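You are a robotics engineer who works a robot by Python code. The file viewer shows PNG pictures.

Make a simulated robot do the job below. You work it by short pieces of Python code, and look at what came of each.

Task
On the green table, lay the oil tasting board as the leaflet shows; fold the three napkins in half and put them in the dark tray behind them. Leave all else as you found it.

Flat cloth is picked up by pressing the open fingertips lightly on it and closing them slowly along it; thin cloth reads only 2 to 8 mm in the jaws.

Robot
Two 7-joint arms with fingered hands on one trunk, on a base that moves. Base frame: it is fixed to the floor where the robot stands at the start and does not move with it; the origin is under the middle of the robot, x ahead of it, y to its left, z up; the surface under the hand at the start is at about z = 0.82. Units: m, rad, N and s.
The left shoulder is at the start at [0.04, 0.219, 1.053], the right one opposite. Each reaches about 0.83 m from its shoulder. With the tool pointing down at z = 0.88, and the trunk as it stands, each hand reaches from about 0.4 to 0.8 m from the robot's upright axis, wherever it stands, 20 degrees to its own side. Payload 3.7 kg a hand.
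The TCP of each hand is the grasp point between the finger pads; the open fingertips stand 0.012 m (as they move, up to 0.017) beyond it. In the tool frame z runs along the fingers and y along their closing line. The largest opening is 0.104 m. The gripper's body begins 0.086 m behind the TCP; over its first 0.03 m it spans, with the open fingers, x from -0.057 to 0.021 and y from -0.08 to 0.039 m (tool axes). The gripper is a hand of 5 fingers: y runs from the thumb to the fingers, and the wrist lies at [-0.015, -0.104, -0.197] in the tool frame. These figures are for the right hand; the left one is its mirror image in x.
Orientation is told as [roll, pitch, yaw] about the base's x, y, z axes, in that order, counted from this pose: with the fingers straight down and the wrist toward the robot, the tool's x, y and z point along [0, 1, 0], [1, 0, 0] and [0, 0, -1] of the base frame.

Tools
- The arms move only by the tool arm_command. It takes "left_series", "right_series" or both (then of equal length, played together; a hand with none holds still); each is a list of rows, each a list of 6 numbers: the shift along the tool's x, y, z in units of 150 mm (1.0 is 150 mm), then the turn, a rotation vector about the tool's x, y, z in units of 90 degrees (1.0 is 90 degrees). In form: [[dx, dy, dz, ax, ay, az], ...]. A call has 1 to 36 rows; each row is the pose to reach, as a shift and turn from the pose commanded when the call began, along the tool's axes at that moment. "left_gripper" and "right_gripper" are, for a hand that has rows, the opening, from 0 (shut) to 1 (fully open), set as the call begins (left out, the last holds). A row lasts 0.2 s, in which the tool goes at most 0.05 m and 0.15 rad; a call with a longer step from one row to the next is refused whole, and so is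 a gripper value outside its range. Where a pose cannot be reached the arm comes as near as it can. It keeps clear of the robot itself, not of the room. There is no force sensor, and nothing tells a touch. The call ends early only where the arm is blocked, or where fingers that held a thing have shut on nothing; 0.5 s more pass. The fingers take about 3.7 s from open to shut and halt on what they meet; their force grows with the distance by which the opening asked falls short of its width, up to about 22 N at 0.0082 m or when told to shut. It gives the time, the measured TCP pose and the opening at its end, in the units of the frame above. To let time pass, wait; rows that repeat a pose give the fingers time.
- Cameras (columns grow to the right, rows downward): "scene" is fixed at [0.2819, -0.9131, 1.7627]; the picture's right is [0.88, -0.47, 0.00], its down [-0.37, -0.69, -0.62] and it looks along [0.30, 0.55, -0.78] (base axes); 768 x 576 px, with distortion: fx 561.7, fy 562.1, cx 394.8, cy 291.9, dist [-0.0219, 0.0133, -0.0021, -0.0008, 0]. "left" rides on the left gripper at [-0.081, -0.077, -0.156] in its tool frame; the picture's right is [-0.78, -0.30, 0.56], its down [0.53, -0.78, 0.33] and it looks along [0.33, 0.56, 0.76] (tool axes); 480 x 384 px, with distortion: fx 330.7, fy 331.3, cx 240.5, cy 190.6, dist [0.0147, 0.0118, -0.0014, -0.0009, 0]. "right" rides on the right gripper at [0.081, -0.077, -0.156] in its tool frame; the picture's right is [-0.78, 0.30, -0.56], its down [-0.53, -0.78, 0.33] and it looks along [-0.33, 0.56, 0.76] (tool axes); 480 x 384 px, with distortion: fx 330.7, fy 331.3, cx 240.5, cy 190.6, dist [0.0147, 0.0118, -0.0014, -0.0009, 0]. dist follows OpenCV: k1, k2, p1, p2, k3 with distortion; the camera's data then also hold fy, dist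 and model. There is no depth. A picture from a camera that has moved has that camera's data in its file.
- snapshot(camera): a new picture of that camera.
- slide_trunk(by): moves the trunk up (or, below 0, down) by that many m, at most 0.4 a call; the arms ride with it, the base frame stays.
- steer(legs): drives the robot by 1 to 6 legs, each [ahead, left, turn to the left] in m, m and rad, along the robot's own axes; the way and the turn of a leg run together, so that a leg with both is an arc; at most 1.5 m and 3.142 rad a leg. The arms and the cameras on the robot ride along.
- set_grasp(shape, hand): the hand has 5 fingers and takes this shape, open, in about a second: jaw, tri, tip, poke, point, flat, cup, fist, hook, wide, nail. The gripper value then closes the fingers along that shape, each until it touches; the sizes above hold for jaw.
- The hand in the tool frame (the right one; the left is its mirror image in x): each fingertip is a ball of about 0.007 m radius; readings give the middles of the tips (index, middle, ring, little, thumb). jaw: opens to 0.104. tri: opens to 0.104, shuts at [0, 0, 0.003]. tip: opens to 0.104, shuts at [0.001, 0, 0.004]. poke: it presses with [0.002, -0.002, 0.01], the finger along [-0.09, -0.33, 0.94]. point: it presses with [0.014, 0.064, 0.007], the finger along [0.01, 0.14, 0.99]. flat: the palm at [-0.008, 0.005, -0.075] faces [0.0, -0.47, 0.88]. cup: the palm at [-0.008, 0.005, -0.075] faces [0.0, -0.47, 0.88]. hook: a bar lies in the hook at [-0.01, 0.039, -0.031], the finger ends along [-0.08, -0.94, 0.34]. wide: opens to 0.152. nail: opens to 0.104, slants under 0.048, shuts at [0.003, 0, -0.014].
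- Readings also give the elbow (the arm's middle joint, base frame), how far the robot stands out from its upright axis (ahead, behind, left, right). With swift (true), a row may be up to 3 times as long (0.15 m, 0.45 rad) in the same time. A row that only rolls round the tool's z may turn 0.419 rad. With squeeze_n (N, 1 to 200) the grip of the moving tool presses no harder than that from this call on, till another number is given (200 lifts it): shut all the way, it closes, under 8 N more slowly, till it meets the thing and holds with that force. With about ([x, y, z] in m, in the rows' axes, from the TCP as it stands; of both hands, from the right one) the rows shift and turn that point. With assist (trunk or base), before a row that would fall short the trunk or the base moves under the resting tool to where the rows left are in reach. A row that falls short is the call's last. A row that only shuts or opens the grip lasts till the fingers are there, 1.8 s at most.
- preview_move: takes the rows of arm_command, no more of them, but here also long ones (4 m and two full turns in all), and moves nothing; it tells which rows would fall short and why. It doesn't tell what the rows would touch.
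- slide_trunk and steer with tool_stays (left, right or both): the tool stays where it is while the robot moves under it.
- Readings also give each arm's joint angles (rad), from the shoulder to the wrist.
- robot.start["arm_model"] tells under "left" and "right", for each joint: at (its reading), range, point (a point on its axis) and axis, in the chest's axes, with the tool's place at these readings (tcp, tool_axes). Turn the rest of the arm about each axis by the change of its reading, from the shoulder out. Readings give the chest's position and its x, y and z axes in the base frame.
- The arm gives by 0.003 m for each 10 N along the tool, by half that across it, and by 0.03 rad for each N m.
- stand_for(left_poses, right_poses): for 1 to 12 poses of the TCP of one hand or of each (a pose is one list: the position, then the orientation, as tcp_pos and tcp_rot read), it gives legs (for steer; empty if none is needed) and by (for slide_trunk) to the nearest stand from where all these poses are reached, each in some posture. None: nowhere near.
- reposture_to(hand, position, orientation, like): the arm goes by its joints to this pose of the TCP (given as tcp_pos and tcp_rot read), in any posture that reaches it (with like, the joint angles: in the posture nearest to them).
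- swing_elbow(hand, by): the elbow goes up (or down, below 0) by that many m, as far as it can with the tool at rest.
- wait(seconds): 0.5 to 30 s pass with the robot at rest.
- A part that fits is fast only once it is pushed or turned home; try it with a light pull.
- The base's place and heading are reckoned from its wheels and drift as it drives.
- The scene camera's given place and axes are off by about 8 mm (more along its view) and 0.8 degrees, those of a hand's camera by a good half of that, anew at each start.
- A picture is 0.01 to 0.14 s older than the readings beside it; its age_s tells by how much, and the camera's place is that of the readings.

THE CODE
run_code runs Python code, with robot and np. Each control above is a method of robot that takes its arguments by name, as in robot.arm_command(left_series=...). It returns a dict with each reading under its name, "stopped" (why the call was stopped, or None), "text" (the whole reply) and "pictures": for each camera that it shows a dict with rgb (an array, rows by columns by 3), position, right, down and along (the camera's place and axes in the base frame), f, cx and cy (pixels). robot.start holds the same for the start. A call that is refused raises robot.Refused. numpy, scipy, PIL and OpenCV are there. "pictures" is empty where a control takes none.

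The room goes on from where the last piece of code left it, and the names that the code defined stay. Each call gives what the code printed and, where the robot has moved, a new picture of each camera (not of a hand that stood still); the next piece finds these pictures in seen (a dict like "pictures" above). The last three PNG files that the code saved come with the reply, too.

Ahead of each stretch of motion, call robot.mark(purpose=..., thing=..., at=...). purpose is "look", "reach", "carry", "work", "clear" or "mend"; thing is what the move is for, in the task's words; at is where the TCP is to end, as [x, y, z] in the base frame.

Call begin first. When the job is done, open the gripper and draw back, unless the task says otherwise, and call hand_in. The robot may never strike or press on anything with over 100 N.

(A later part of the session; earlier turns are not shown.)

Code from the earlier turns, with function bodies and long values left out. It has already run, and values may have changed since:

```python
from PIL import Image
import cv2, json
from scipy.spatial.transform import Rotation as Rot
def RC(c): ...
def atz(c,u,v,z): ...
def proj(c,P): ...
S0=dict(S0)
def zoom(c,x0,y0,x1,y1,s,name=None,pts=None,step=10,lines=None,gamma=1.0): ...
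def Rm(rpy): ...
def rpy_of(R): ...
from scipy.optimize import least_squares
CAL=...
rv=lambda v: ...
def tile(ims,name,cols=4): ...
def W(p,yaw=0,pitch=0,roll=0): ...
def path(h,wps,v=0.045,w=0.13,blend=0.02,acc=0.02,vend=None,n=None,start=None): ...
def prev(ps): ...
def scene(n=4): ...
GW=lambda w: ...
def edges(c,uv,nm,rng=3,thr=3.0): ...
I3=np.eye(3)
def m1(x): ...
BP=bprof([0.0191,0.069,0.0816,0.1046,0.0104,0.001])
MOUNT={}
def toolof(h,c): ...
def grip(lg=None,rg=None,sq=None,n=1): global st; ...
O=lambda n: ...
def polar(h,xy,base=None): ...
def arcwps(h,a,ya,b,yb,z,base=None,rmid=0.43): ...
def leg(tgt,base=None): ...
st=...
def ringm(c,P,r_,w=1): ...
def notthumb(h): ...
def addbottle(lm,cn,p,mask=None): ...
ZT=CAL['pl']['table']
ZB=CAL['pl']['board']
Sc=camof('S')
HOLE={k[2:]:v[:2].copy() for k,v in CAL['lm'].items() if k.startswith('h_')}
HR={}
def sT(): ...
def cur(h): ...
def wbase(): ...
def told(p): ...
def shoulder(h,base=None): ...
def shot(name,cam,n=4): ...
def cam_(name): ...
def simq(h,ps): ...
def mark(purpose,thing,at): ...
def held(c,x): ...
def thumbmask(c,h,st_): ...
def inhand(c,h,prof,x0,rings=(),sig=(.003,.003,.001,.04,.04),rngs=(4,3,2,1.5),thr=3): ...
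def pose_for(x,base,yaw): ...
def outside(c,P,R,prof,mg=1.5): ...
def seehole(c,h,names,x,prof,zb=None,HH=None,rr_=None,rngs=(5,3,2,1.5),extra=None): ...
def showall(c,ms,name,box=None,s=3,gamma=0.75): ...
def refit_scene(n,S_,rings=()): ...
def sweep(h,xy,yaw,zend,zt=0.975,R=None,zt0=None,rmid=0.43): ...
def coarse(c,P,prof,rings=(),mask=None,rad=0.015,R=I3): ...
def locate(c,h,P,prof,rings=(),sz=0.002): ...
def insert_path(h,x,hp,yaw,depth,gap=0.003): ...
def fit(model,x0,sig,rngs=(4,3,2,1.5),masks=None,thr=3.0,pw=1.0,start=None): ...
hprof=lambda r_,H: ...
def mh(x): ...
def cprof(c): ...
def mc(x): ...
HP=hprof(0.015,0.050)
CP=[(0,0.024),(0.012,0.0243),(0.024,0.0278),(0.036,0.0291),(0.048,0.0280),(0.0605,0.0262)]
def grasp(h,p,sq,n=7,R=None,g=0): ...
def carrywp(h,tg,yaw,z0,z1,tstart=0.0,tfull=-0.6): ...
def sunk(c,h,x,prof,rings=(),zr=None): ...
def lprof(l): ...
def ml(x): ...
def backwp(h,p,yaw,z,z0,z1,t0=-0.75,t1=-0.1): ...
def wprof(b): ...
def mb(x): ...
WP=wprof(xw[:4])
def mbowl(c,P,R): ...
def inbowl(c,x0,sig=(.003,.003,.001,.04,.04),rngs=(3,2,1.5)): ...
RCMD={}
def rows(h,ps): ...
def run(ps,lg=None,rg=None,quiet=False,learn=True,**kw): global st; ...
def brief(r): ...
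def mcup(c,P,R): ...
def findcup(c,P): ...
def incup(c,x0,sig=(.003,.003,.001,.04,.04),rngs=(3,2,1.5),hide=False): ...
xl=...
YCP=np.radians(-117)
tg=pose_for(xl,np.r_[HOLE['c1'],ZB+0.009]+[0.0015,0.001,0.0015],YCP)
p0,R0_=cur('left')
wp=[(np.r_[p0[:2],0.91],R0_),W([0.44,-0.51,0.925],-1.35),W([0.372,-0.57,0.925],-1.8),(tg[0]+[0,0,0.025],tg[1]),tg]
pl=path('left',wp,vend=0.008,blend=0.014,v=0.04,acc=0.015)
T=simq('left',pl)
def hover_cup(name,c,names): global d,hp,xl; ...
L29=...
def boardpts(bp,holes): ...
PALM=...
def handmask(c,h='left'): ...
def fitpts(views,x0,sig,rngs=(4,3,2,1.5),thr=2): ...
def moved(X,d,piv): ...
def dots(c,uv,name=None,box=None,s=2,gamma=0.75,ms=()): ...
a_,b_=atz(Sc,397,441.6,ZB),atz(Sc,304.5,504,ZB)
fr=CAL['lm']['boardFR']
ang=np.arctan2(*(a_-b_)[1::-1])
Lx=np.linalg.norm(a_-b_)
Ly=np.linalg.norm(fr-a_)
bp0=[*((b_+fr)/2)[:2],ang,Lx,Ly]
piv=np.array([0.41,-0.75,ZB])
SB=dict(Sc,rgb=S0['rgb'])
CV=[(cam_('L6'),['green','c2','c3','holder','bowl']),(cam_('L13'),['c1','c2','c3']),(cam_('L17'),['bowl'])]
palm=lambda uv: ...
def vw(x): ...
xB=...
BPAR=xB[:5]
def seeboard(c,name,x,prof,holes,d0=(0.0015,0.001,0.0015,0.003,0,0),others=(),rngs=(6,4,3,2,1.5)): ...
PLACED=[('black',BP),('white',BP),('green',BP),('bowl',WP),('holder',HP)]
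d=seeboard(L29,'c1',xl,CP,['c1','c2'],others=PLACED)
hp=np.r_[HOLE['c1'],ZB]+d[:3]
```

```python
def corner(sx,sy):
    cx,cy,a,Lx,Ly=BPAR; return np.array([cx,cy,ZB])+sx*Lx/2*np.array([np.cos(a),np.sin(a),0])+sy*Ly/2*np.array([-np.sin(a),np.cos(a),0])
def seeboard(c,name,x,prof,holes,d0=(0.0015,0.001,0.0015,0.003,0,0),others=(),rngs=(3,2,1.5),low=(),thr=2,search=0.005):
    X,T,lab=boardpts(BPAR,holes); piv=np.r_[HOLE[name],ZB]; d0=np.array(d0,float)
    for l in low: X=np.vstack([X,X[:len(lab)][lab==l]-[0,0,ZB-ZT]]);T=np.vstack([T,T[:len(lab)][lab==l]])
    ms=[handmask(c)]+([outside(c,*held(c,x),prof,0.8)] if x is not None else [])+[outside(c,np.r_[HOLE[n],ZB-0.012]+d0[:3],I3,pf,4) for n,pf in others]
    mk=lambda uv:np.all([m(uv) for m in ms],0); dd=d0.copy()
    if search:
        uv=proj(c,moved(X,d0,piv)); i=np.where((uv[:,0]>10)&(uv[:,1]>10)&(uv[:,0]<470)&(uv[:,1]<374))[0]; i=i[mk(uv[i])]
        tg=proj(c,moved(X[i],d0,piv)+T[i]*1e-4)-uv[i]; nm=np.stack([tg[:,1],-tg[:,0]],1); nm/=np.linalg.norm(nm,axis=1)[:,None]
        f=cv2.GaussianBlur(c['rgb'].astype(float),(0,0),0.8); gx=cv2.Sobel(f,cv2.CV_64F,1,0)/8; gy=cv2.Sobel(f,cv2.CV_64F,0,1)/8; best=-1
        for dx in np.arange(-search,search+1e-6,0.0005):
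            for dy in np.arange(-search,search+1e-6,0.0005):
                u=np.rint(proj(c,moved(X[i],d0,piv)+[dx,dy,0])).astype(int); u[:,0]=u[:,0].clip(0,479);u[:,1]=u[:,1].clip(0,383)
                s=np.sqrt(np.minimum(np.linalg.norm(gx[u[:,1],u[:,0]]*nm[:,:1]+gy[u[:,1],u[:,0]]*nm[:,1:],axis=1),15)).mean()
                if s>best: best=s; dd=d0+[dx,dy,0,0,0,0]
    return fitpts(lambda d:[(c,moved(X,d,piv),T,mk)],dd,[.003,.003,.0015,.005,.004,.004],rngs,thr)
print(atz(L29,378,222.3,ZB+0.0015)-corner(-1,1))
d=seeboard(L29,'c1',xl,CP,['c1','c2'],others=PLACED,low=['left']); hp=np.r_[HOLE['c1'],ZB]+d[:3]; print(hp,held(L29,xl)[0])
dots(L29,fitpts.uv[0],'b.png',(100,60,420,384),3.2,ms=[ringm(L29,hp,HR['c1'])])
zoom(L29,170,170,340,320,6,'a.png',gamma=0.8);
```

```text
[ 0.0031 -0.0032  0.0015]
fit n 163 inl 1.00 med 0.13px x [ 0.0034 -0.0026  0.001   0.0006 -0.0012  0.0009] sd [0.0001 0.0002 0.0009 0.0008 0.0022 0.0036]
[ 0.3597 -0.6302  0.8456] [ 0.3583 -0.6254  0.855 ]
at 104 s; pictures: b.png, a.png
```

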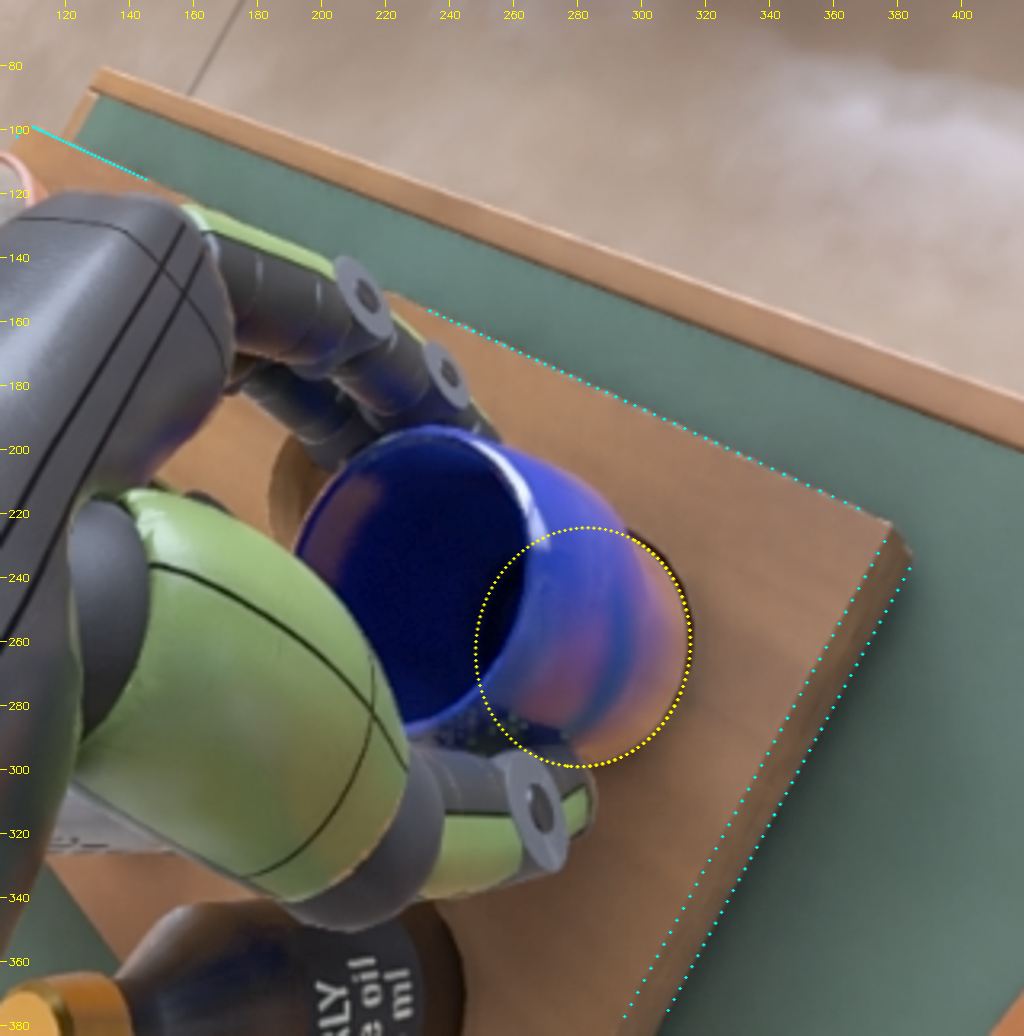

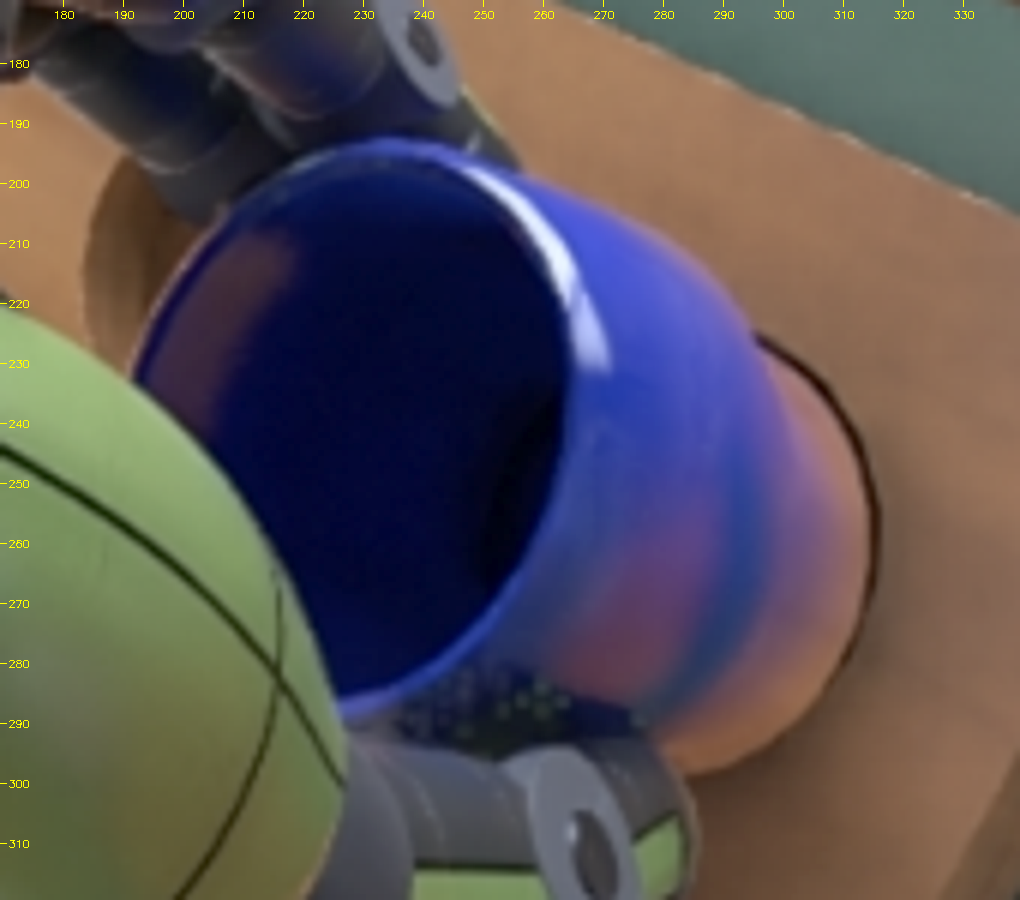

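```python
def tomouth(x,hp,yaw,gap=0.002,h='left'):
    ps=insert_path(h,x,hp,yaw,0,gap)[:3]; return run({h:ps})
def check_cup(name,c,holes,low=()):
    global xl,hp,d
    xl=incup(c,xl,sig=(.002,.002,.0003,.03,.03),rngs=(3,2,1.5))
    d=seeboard(c,name,xl,CP,holes,d0=d,others=PLACED,low=low,search=0.003); hp=np.r_[HOLE[name],ZB]+d[:3]; b,Rb=held(c,xl)
    print('base-hole mm',((b-hp)*1000).round(1),'axis',Rb[:,2])
    tile([dots(c,fitpts.uv[0],None,(100,60,420,384),2,ms=mcup(c,b,Rb)),zoom(c,230,200,340,315,5.6,gamma=0.8)],'a.png',2)
tomouth(xl,hp,YCP,0.0025)
L30=shot('L30','left'); check_cup('c1',L30,['c1','c2'],['left'])
```

```text
left miss mm [-2.6  1.6  0.2] rot [ 0.007  0.004 -0.001]
t 105.1 stopped None base [0.0551, -0.4097, -0.611] chest z 1.1707
  left [ 0.3574 -0.6292  0.8896] [-0.017 -0.014 -2.043] w 0.0461 q [1.368, 0.677, -1.627, 2.021, 1.405, -0.817, -0.068] el [0.5271, -0.2502, 1.118]
fit n 215 inl 0.85 med 0.38px x [-0.0003 -0.0013  0.0413  0.0192  0.008 ] sd [0.0001 0.0002 0.0002 0.0026 0.0024]
fit n 181 inl 0.95 med 0.13px x [ 0.0029 -0.0035 -0.0004  0.0015 -0.0018  0.0004] sd [0.0001 0.0002 0.0007 0.0009 0.0025 0.0035]
base-hole mm [-0.2  1.4  4.3] axis [ 0.0091 -0.0072  0.9999]
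at 105 s; pictures: scene, left, a.png
```

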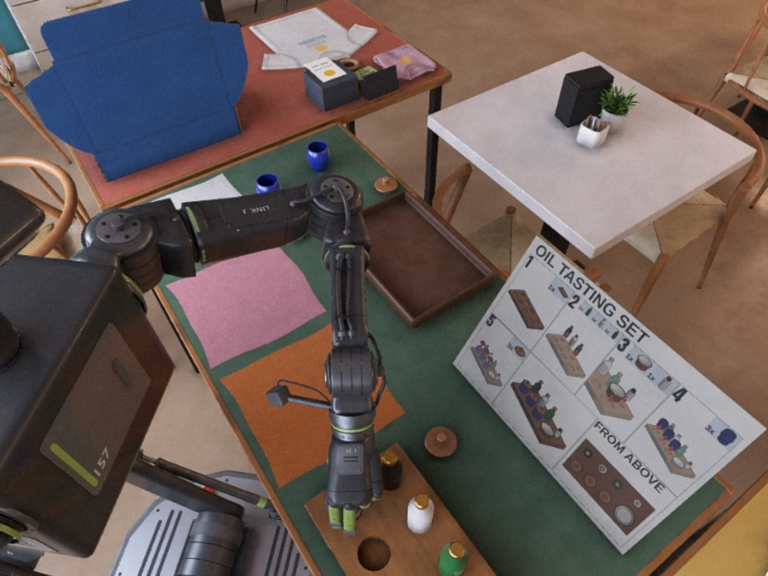

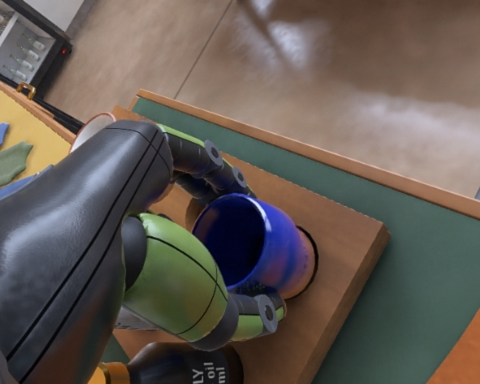

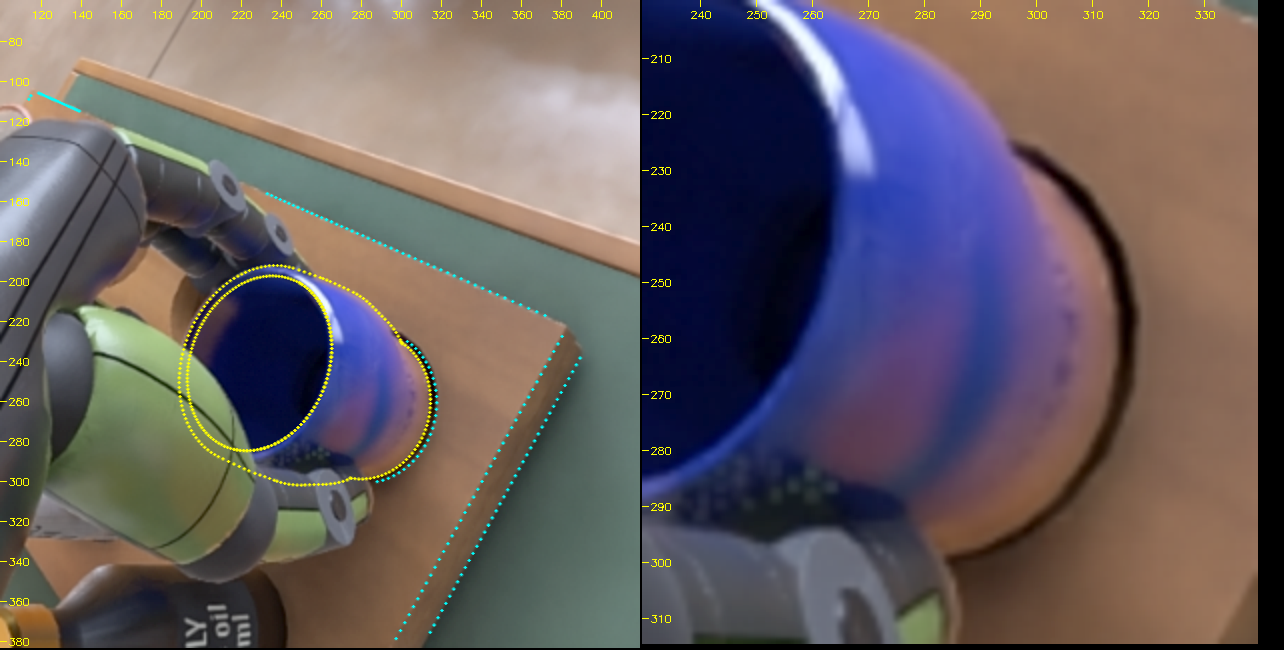

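```python
def alongray(c,p,z):
    o=c['position']; return o+(p-o)*(z-o[2])/(p[2]-o[2])
def sink(x,hp,yaw,depth,h='left'):
    p0,R0_=cur(h); b=p0+R0_@x[:3]; R=RCMD.get(h,R0_); D=hp-b-[0,0,depth]
    ps=[(p0+D*[s,s,sz],R) for s,sz in((1,0.05),(1,0.2),(1,0.45),(1,0.72),(1,0.92),(1,1))]
    return run({h:ps},learn=False)
hp=alongray(L30,hp,ZB+0.0006); print(hp)
sink(xl,hp,YCP,0.0128)
L31=shot('L31','left'); x2=incup(L31,xl,sig=(.002,.002,.002,.03,.03),hide=True); b,Rb=held(L31,x2); print('base-hole mm',((b-hp)*1000).round(1),'axis',Rb[:,2])
showall(L31,mcup(L31,b,Rb),'a.png',(170,170,340,320),5);
```

```text
[ 0.3591 -0.6305  0.8452]
  left miss mm [-3.   1.1  0.8] rot [ 0.004  0.004 -0.001]
t 106.4 stopped None base [0.0551, -0.4097, -0.611] chest z 1.1708
  left [ 0.3569 -0.6304  0.8745] [-0.017 -0.016 -2.043] w 0.0461 q [1.337, 0.668, -1.639, 2.004, 1.375, -0.796, -0.073] el [0.5249, -0.2511, 1.1101]
fit n 177 inl 0.88 med 0.42px x [-0.     -0.0033  0.0397  0.0439  0.0274] sd [0.0006 0.0012 0.0011 0.0098 0.0055]
base-hole mm [  0.4   1.8 -10.1] axis [-0.0196 -0.02    0.9996]
at 106 s; pictures: scene, left, a.png
```

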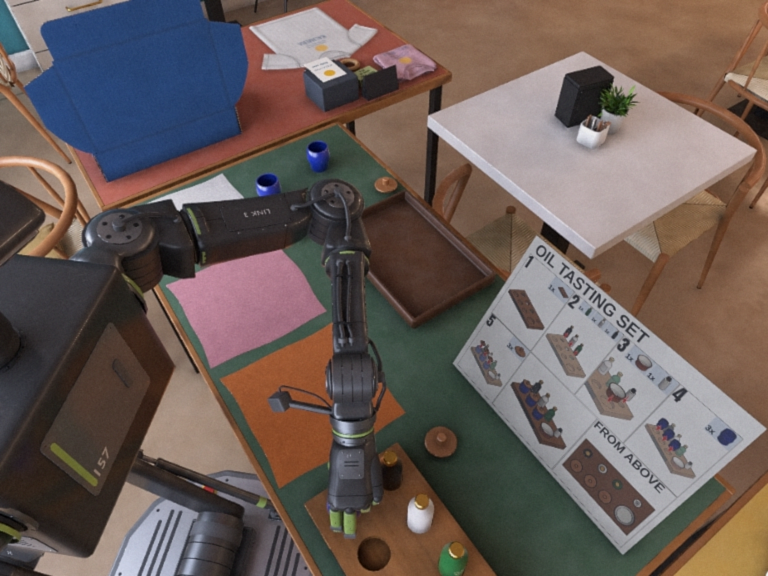

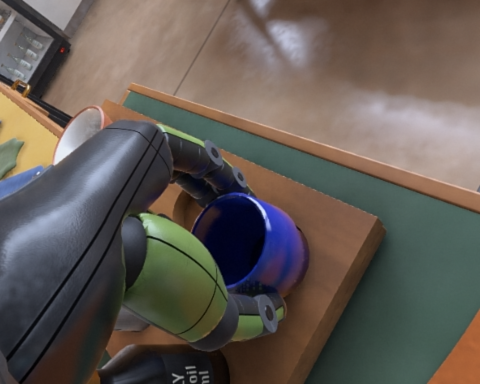

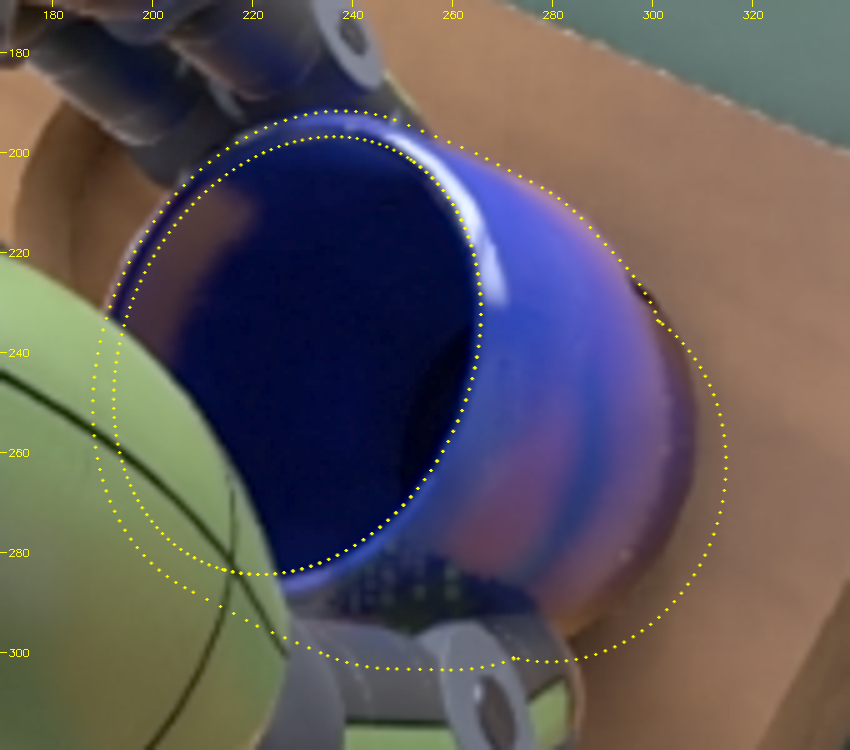

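```python
mark('clear','blue cup',cur('left')[0])
grip(lg=GW(0.072))
for lab,s_ in(('now',st),('start',robot.start)):
    c=s_['pictures'].get('left') or robot.snapshot(camera='left')['pictures']['left']
    p=np.array(s_['left_tcp_pos']);R=Rm(s_['left_tcp_rot']); print(lab,'tool frame',R.T@(c['position']-p),'world resid',c['position']-p-R@[-0.081,-0.077,-0.156],'rot',Rot.from_matrix((RC(c).T@MOUNT['left'][1])@R.T).as_rotvec())
L32=shot('L32','left')
x=fit(lambda y:mcup(L32,y,I3),hp-[0,0,0.0125],[.002,.002,.002],(3,2,1.5),masks=[lambda uv:thumbmask(L32,'left',st)(uv)&(uv[:,0]<298),thumbmask(L32,'left',st)],thr=2); print('cup-hole mm',(x-hp)*1000)
showall(L32,mcup(L32,x,I3),'a.png',(170,170,340,320),4);
```

```text
t 107.7 stopped None base [0.0551, -0.4097, -0.611] chest z 1.1707
  left [ 0.3573 -0.6295  0.8731] [-0.017 -0.014 -2.043] w 0.0745 q [1.335, 0.67, -1.641, 2.002, 1.375, -0.794, -0.077] el [0.5251, -0.25, 1.109]
left [[-0.0082, 0.0437, 0.004], [0.0085, 0.0436, 0.0043], [0.0247, -0.0058, -0.0568], [0.0373, -0.0082, -0.0628], [0.0001, -0.0449, 0.0029]]
now tool frame [-0.0794 -0.0768 -0.1563] world resid [ 0.0014 -0.0009  0.0002] rot [-0.0013  0.0035 -0.001 ]
start tool frame [-0.0827 -0.0763 -0.1561] world resid [ 0.0007 -0.0017  0.    ] rot [ 0. -0. -0.]
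fit n 190 inl 0.73 med 0.22px x [ 0.3593 -0.631   0.8337] sd [0.0001 0.0002 0.0003]
cup-hole mm [  0.1753  -0.4949 -11.5649]
at 108 s; pictures: scene, left, a.png
```

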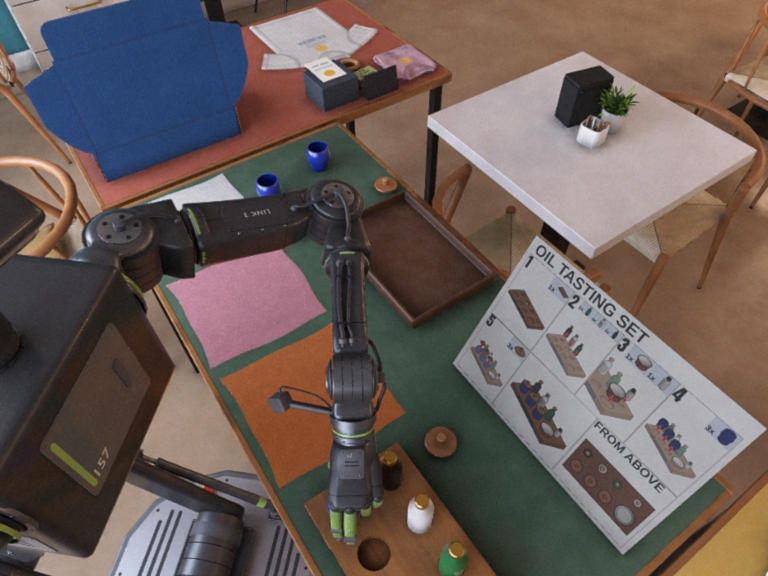

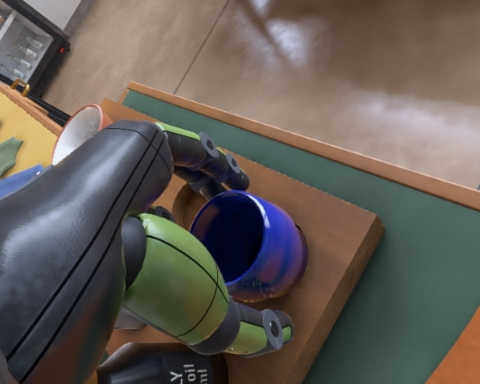

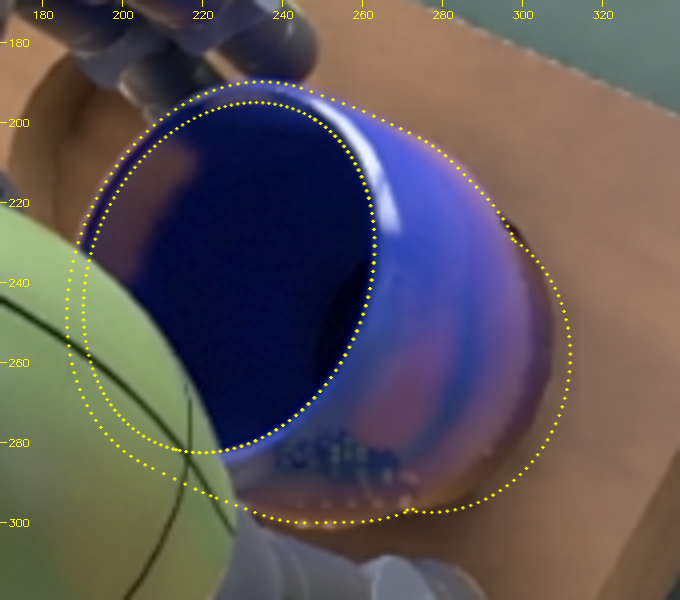

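```python
PLACED.append(('c1',CP))
def sync(hs):
    for h in hs:
        c=robot.snapshot(camera=h)['pictures'][h]; p,R=toolof(h,c); st[h+'_tcp_pos']=list(p); st[h+'_tcp_rot']=list(rpy_of(R))
def run(ps,lg=None,rg=None,quiet=False,learn=True,**kw):
    global st
    a={h+'_series':rows(h,p) for h,p in ps.items()}; p0={h:cur(h)[0] for h in ps}
    if lg is not None: a['left_gripper']=float(lg)
    if rg is not None: a['right_gripper']=float(rg)
    st=robot.arm_command(**a,**kw); sync(('left','right'))
    for h in ps:
        p,R=cur(h); pt,Rt=ps[h][-1]; D=pt-p0[h]; e=p-pt; er=Rot.from_matrix(R@Rt.T).as_rotvec()
        if st['stopped']: RCMD.pop(h,None)
        else:
            w_=np.zeros(3)
            if learn:
                L2=D@D; g=L2/(L2+0.25); u=D/np.sqrt(L2+1e-12); w_=0.25*(er-g*(er-u*(u@er)))+np.cross(D,e)/(L2+0.25)
            RCMD[h]=rv(w_)@Rt
        print(' ',h,'miss mm',(e*1000).round(1),'rot',er.round(3))
    if not quiet: brief(st)
    return st
def grip(lg=None,rg=None,sq=None,n=1):
    global st
    a={}
    if lg is not None: a.update(left_series=[[0]*6]*n,left_gripper=float(lg))
    if rg is not None: a.update(right_series=[[0]*6]*n,right_gripper=float(rg))
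    if sq: a['squeeze_n']=sq
    st=robot.arm_command(**a); sync(('left','right')); brief(st)
    for h,g in(('left',lg),('right',rg)):
        if g is not None: print(h,st[h+'_fingertips'])
def grasp(h,p,sq,n=7,g=0):
    p0,R0_=cur(h); R=RCMD.get(h,R0_)
    ps=[(p0+(np.array(p)-p0)*s,R) for s in [0.6]+[1]*(n-1)]
    r=run({h:ps},**{h[0]+'g':g},squeeze_n=sq,learn=False); print(st[h+'_fingertips']); return r
def leavewp(p,yaw,z,z0=0.975,z1=0.935):
    """from a cup recess: up, out in front of the bottles, round to p"""
    p0,R0_=cur('left'); y0=rpy_of(R0_)[2]
    wp=[(np.r_[p0[:2],z0],R0_)]+arcwps('left',p0,y0,p,yaw,z0)+[W([p[0],p[1],z1],yaw),W([p[0],p[1],z],yaw)]
    for i in range(1,len(wp)-2):
        t=polar('left',wp[i][0])[1]; s=np.clip((t+0.7)/0.7,0,1); wp[i]=(np.r_[wp[i][0][:2],z0+(z1-z0)*s],wp[i][1])
    return wp
pc=np.r_[O('cupB'),ZT]+[-0.006,-0.005,0.001]; YC=0.95
pl=path('left',leavewp(pc,YC,pc[2]+0.041),vend=0.007,blend=0.014,v=0.047,w=0.14); T=simq('left',pl); print(np.array([np.r_[p,rpy_of(R)[2],t[0]] for (p,R),t in zip(pl,T)]).round(3))
```

```text
sim left n 30 err 0.0002 min elbow z 1.11 lim 0.10 end [ 1.58  2.4  -1.94  1.79  0.81 -0.95  1.32] [0.17 0.05 1.16]
[[ 0.36  -0.631  0.885 -2.044  1.354  0.668 -1.629  2.001  1.41  -0.811 -0.087]
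 [ 0.36  -0.631  0.916 -2.044  1.412  0.675 -1.593  2.028  1.471 -0.858 -0.072]
 [ 0.361 -0.63   0.962 -2.04   1.497  0.683 -1.536  2.048  1.568 -0.928 -0.054]
 [ 0.391 -0.614  0.975 -1.917  1.531  0.773 -1.525  2.078  1.549 -0.949  0.026]
 [ 0.424 -0.595  0.975 -1.779  1.538  0.869 -1.53   2.097  1.502 -0.953  0.1  ]
 [ 0.457 -0.575  0.975 -1.64   1.54   0.962 -1.532  2.102  1.466 -0.953  0.163]
 [ 0.489 -0.552  0.975 -1.502  1.541  1.052 -1.534  2.103  1.431 -0.956  0.224]
 [ 0.519 -0.527  0.974 -1.364  1.54   1.138 -1.536  2.1    1.394 -0.958  0.283]
 [ 0.547 -0.498  0.97  -1.226  1.531  1.224 -1.542  2.096  1.351 -0.955  0.345]
 [ 0.57  -0.466  0.964 -1.087  1.52   1.313 -1.549  2.099  1.304 -0.951  0.412]
 [ 0.59  -0.431  0.959 -0.949  1.508  1.403 -1.557  2.104  1.255 -0.947  0.482]
 [ 0.604 -0.393  0.953 -0.811  1.495  1.497 -1.566  2.116  1.205 -0.943  0.557]
 [ 0.615 -0.355  0.948 -0.673  1.481  1.589 -1.578  2.127  1.155 -0.939  0.635]
 [ 0.622 -0.315  0.942 -0.534  1.47   1.678 -1.592  2.135  1.108 -0.937  0.713]
 [ 0.625 -0.275  0.937 -0.396  1.46   1.768 -1.609  2.145  1.061 -0.937  0.793]
 [ 0.624 -0.235  0.935 -0.258  1.456  1.856 -1.623  2.154  1.025 -0.947  0.868]
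 [ 0.62  -0.195  0.935 -0.119  1.456  1.944 -1.633  2.161  0.998 -0.965  0.935]
 [ 0.611 -0.155  0.935  0.019  1.457  2.033 -1.644  2.171  0.973 -0.986  1.001]
 [ 0.599 -0.117  0.935  0.157  1.458  2.12  -1.655  2.177  0.951 -1.008  1.064]
 [ 0.583 -0.08   0.935  0.295  1.46   2.205 -1.666  2.182  0.933 -1.033  1.123]
 [ 0.564 -0.044  0.935  0.434  1.462  2.291 -1.677  2.186  0.916 -1.059  1.181]
 [ 0.543 -0.009  0.935  0.572  1.464  2.371 -1.687  2.179  0.906 -1.082  1.23 ]
 [ 0.523  0.028  0.935  0.71   1.466  2.441 -1.695  2.152  0.904 -1.101  1.268]
 [ 0.517  0.072  0.935  0.817  1.467  2.463 -1.697  2.046  0.931 -1.085  1.249]
 [ 0.517  0.111  0.935  0.898  1.469  2.456 -1.698  1.93   0.96  -1.068  1.221]
 [ 0.516  0.135  0.919  0.948  1.492  2.438 -1.748  1.845  0.944 -1.035  1.227]
 [ 0.516  0.136  0.895  0.95   1.527  2.422 -1.83   1.823  0.887 -0.996  1.264]
 [ 0.516  0.136  0.876  0.95   1.556  2.41  -1.89   1.806  0.845 -0.969  1.292]
 [ 0.516  0.136  0.865  0.95   1.576  2.403 -1.928  1.793  0.819 -0.952  1.31 ]
 [ 0.516  0.136  0.86   0.95   1.584  2.4   -1.944  1.788  0.808 -0.945  1.317]]
at 108 s; pictures: none, as the robot has not moved
```

```python
def takecup(pl,pc,tag):
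    global xl
    mark('reach','blue cup',pl[-1][0])
    if not prev({'left':pl}): return False
    run({'left':pl},lg=GW(0.084)); c=shot(tag+'a','left')
    x=findcup(c,pc); t=c['R'].T@(x-c['tcp']); print('in tool',t)
    im=showall(c,mcup(c,x,I3),None,(160,170,340,340),3.5)
    if np.linalg.norm(t[:2])>0.008: tile([im],'a.png',1); return False
    grasp('left',x+[0,0,0.041]-c['R']@[0,-0.001,0],12,n=7)
    c=shot(tag+'b','left'); xl=incup(c,[0,-0.001,0.041,0,0],sig=(.003,.003,.0006,.04,.04))
    tile([im,showall(c,mcup(c,*held(c,xl)),None,(160,170,340,340),3.5)],'a.png',2); return True
takecup(pl,pc,'L33')
```

```text
preview 30 rows: ['every row is in reach']
  left miss mm [-3.1  0.9  0.7] rot [ 0.003  0.001 -0.004]
t 114.2 stopped None base [0.055, -0.4097, -0.611] chest z 1.1701
  left [0.513  0.1368 0.8611] [ 0.003 -0.001  0.946] w 0.0864 q [1.567, 2.402, -1.941, 1.792, 0.812, -0.937, 1.323] el [0.1632, 0.0609, 1.164]
fit n 245 inl 0.82 med 0.14px x [0.517  0.136  0.8183] sd [0.     0.0002 0.0003]
in tool [-0.0038  0.0015  0.0427]
  left miss mm [ 0.9 -0.7 -0.2] rot [ 0.002  0.002 -0.006]
t 116.8 stopped None base [0.055, -0.4097, -0.611] chest z 1.1701
  left [0.5185 0.1361 0.8591] [ 0.004 -0.001  0.946] w 0.0486 q [1.574, 2.384, -1.946, 1.778, 0.81, -0.941, 1.328] el [0.1691, 0.062, 1.1628]
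[[-0.009, 0.0293, 0.0041], [0.0087, 0.0292, 0.003], [0.0244, -0.0073, -0.0608], [0.0354, -0.0069, -0.0654], [-0.0005, -0.0354, 0.0034]]
fit n 212 inl 0.86 med 0.13px x [-0.0003 -0.0005  0.0416 -0.0093 -0.0081] sd [0.0002 0.0003 0.0003 0.0033 0.0023]
at 117 s; pictures: scene, left, a.png
```

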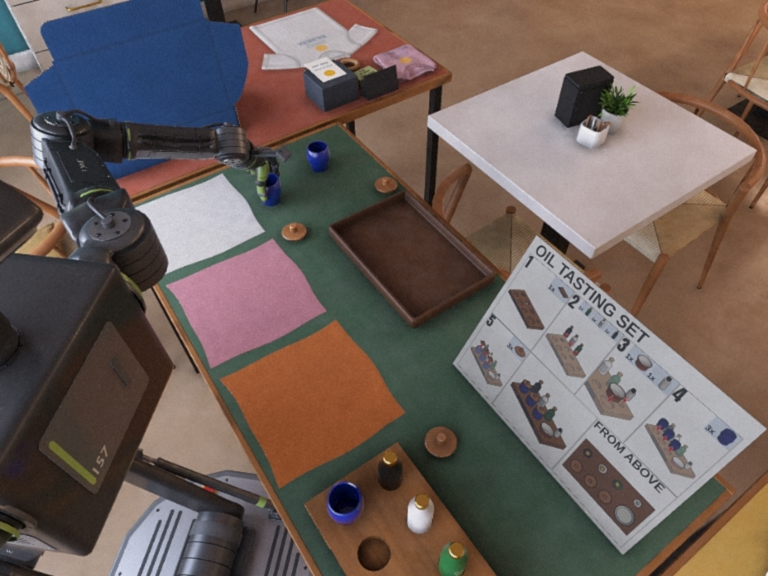

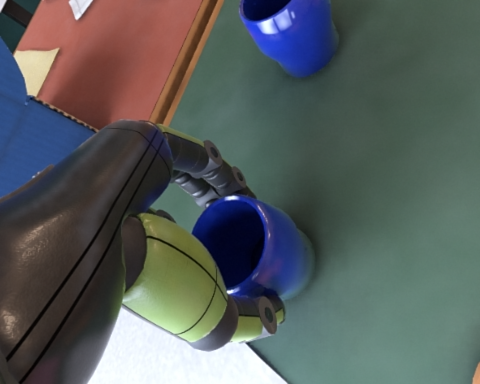

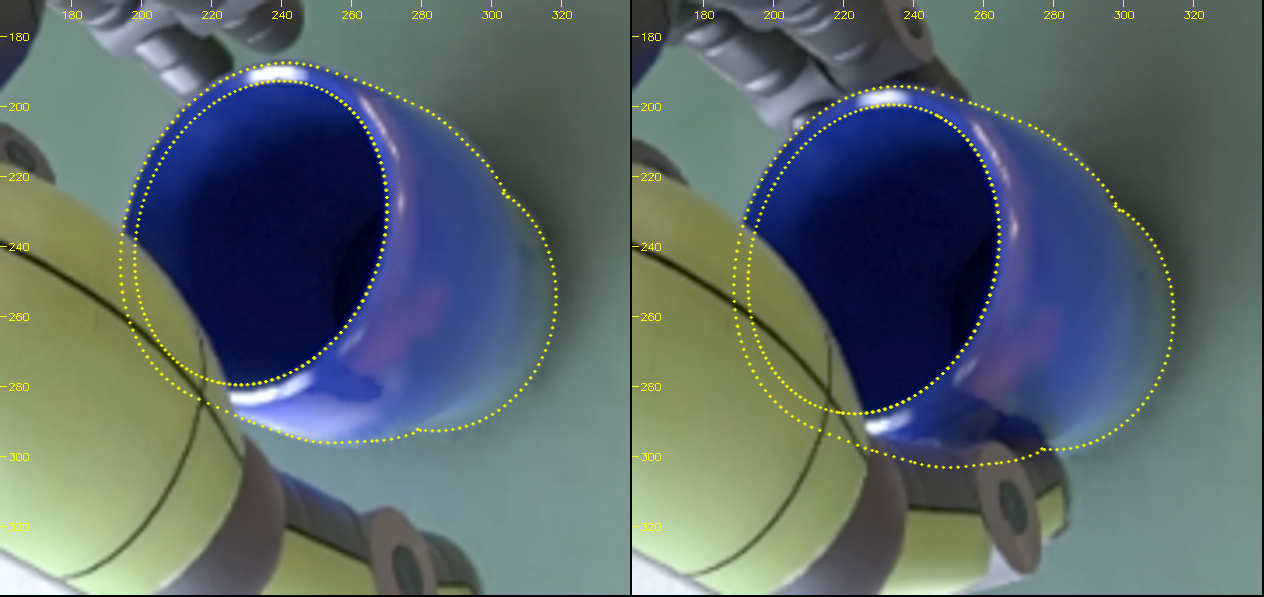

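```python
DC=np.array([0.003,-0.0028,0.0008])
def bringcup(name,tag,holes,low=()):
    global d
    x_=xl.copy(); x_[3]=0.5*(x_[3]+0.019)
    tg=pose_for(x_,np.r_[HOLE[name],ZB+0.008]+DC,YCP)
    pl=path('left',carrywp('left',tg,YCP,0.945,1.003,0.5,-0.5),vend=0.007,blend=0.014,v=0.047,w=0.14); simq('left',pl); print(np.array([p for p,R in pl])[-9:])
    mark('carry','blue cup',tg[0]-[0,0,0.021])
    if len(pl)<=36 and prev({'left':pl}):
        run({'left':pl}); c=shot(tag,'left'); d=np.r_[DC,0.001,-0.0015,0]
        check_cup(name,c,holes,low); return c
def check_cup(name,c,holes,low=(),first=True):
    global xl,hp,d
    xl=incup(c,xl,sig=(.003,.003,.0003,.04,.04),rngs=(4,3,2,1.5))
    d=seeboard(c,name,xl,CP,holes,d0=d,others=PLACED,low=low,search=0.005); hp=np.r_[HOLE[name],ZB]+d[:3]; b,Rb=held(c,xl)
    print('base-hole mm',((b-hp)*1000).round(1),'axis',Rb[:,2])
    tile([dots(c,fitpts.uv[0],None,(100,60,480,384),2,ms=mcup(c,b,Rb)),showall(c,[ringm(c,hp,HR[name])],None,(230,200,340,315),5.6,gamma=0.8)],'a.png',2)
L34=bringcup('c2','L34',['c2','c3'],['left'])
```

```text
sim left n 31 err 0.0002 min elbow z 1.10 lim 0.11 end [ 1.33  0.43 -1.52  1.73  1.43 -0.91 -0.14] [ 0.51 -0.34  1.1 ]
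[[ 0.4344 -0.6183  1.003 ]
 [ 0.404  -0.6495  1.003 ]
 [ 0.3813 -0.6874  1.0029]
 [ 0.3677 -0.7107  0.984 ]
 [ 0.3674 -0.7112  0.9529]
 [ 0.3674 -0.7112  0.9284]
 [ 0.3674 -0.7112  0.9106]
 [ 0.3674 -0.7112  0.8995]
 [ 0.3674 -0.7112  0.895 ]]
preview 31 rows: ['every row is in reach']
  left miss mm [-0.2  0.6  0.5] rot [-0.004  0.004 -0.004]
t 124.1 stopped None base [0.0551, -0.4097, -0.611] chest z 1.1715
  left [ 0.3672 -0.7106  0.8955] [ 0.006 -0.01  -2.046] w 0.0475 q [1.347, 0.443, -1.545, 1.749, 1.429, -0.885, -0.133] el [0.5169, -0.322, 1.1069]
fit n 216 inl 0.80 med 0.33px x [-0.0017 -0.0021  0.0413  0.0158 -0.0214] sd [0.0001 0.0002 0.0002 0.0026 0.0023]
fit n 68 inl 1.00 med 0.13px x [ 0.0035 -0.0058  0.0008 -0.0007 -0.0017 -0.    ] sd [0.0004 0.003  0.0015 0.0014 0.004  0.004 ]
base-hole mm [-1.3  5.4  8.7] axis [ 0.0108 -0.0118  0.9999]
at 124 s; pictures: scene, left, a.png
```

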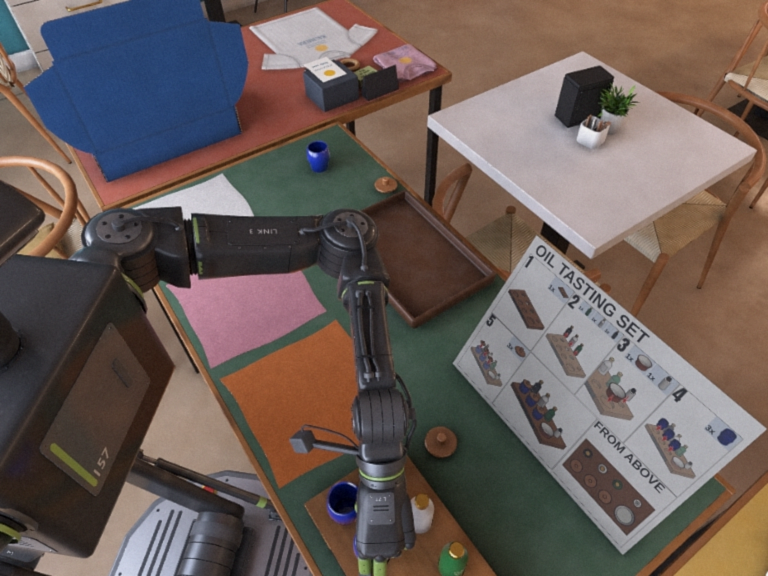

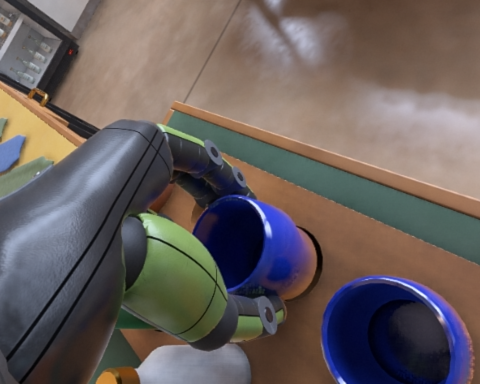

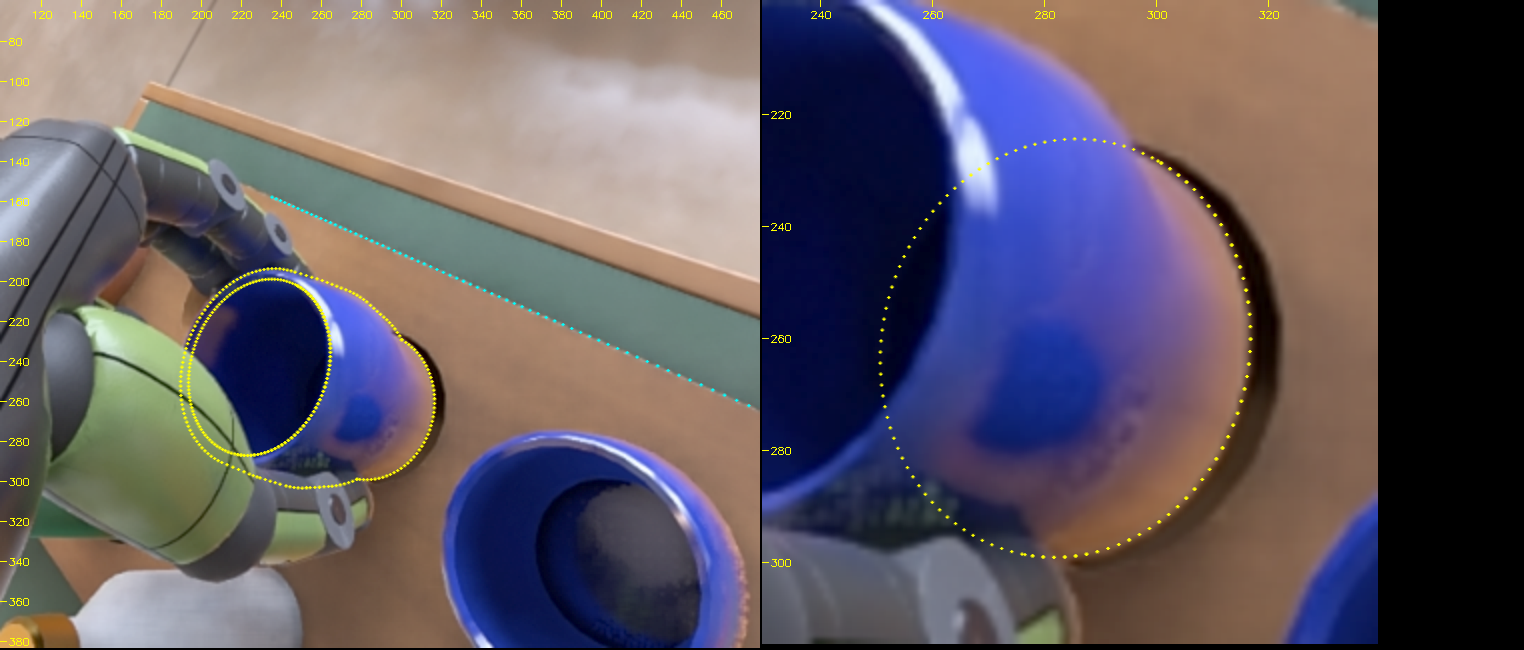

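```python
def arcstart(c,name,u,v,d0):
    """slide the board along its front edge till the recess's rim passes through (u,v)"""
    ey=np.array([-np.sin(BPAR[2]),np.cos(BPAR[2]),0]); p=atz(c,u,v,ZB+d0[2]); best=None
    for s in np.arange(-0.008,0.008,0.0002):
        e=abs(np.linalg.norm(p-(np.r_[HOLE[name],ZB]+d0[:3]+s*ey))-HR[name])
        if best is None or e<best[0]: best=(e,s)
    return d0+np.r_[best[1]*ey,0,0,0]
def recheck(c,name,u,v,holes):
    global d,hp
    d=seeboard(c,name,xl,CP,holes,d0=arcstart(c,name,u,v,np.r_[d[:2],0.0008,d[3:]]),others=PLACED,search=0,rngs=(2,1.5)); hp=np.r_[HOLE[name],ZB]+d[:3]; b,Rb=held(c,xl)
    print('base-hole mm',((b-hp)*1000).round(1),'axis',Rb[:,2])
    tile([dots(c,fitpts.uv[0],None,(100,60,480,384),2,ms=mcup(c,b,Rb)),showall(c,[ringm(c,hp,HR[name])],None,(230,200,340,315),5.6,gamma=0.8)],'a.png',2)
recheck(L34,'c2',322,260,['c2'])
```

```text
fit n 101 inl 0.97 med 0.15px x [ 0.0028 -0.0029 -0.0017 -0.0012 -0.0015 -0.0012] sd [0.0001 0.0004 0.0008 0.0014 0.004  0.004 ]
base-hole mm [-0.6  2.6 11.2] axis [ 0.0108 -0.0118  0.9999]
at 124 s; pictures: a.png
```

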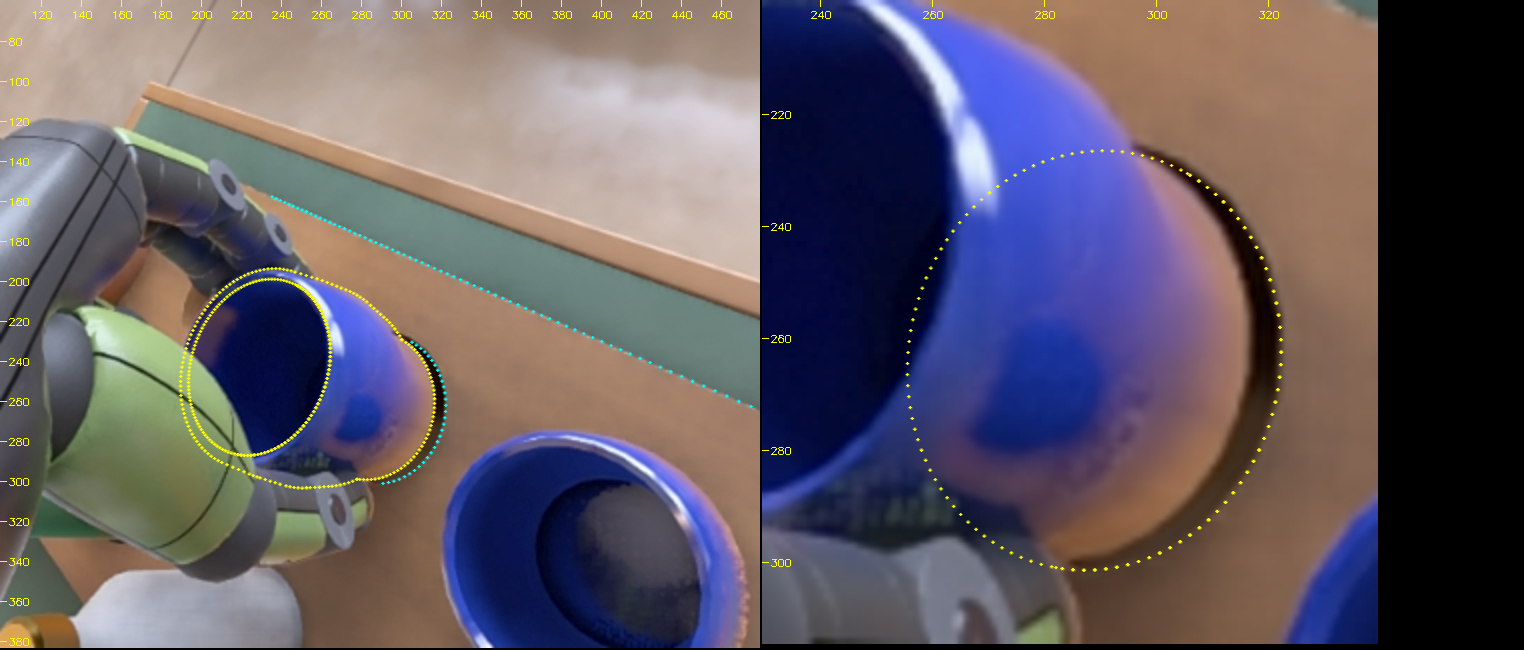

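```python
def ringonly(c,name,x,prof,p0,z,r_=None,mg=1.0):
    om=outside(c,*held(c,x),prof,mg); hm=handmask(c); p0=alongray(c,p0,z)
    y=fit(lambda y:[ringm(c,[y[0],y[1],z],r_ or HR[name])],p0[:2],[.002,.002],(2,1.5,1.2),masks=[lambda uv:om(uv)&hm(uv)],thr=2); return np.r_[y,z]
hp=ringonly(L34,'c2',xl,CP,hp,ZB+0.0004); b,Rb=held(L34,xl); print('base-hole mm',((b-hp)*1000).round(1))
i1=showall(L34,[ringm(L34,hp,HR['c2'])],None,(230,200,340,315),5.6,gamma=0.8)
tomouth(xl,hp,YCP,0.0025)
L35=shot('L35','left'); xl=incup(L35,xl,sig=(.002,.002,.0003,.03,.03),rngs=(2,1.5)); hp2=ringonly(L35,'c2',xl,CP,hp,ZB+0.0004,mg=0.5); b,Rb=held(L35,xl); print('base-hole mm',((b-hp2)*1000).round(1),((b-hp)*1000).round(1),Rb[:,2])
tile([i1,zoom(L35,230,200,340,315,5.6,gamma=0.8)],'a.png',2)
```

```text
fit n 93 inl 1.00 med 0.18px x [ 0.3668 -0.7103] sd [0.0001 0.0001]
base-hole mm [-0.1  1.8  9.2]
  left miss mm [ 0.1 -0.2  0.1] rot [-0.001  0.002 -0.004]
t 124.9 stopped None base [0.0551, -0.4097, -0.611] chest z 1.1715
  left [ 0.367  -0.7122  0.8889] [ 0.02  -0.017 -2.046] w 0.0475 q [1.333, 0.442, -1.553, 1.751, 1.4, -0.866, -0.126] el [0.516, -0.322, 1.1029]
fit n 217 inl 0.83 med 0.28px x [-0.0017 -0.0022  0.0411  0.0165 -0.0202] sd [0.0001 0.0002 0.0002 0.0026 0.0023]
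fit n 93 inl 1.00 med 0.18px x [ 0.3669 -0.7105] sd [0.0001 0.0001]
base-hole mm [0.  0.  2.8] [ 0.1 -0.2  2.8] [0.0009 0.0005 1.    ]
at 125 s; pictures: scene, left, a.png
```

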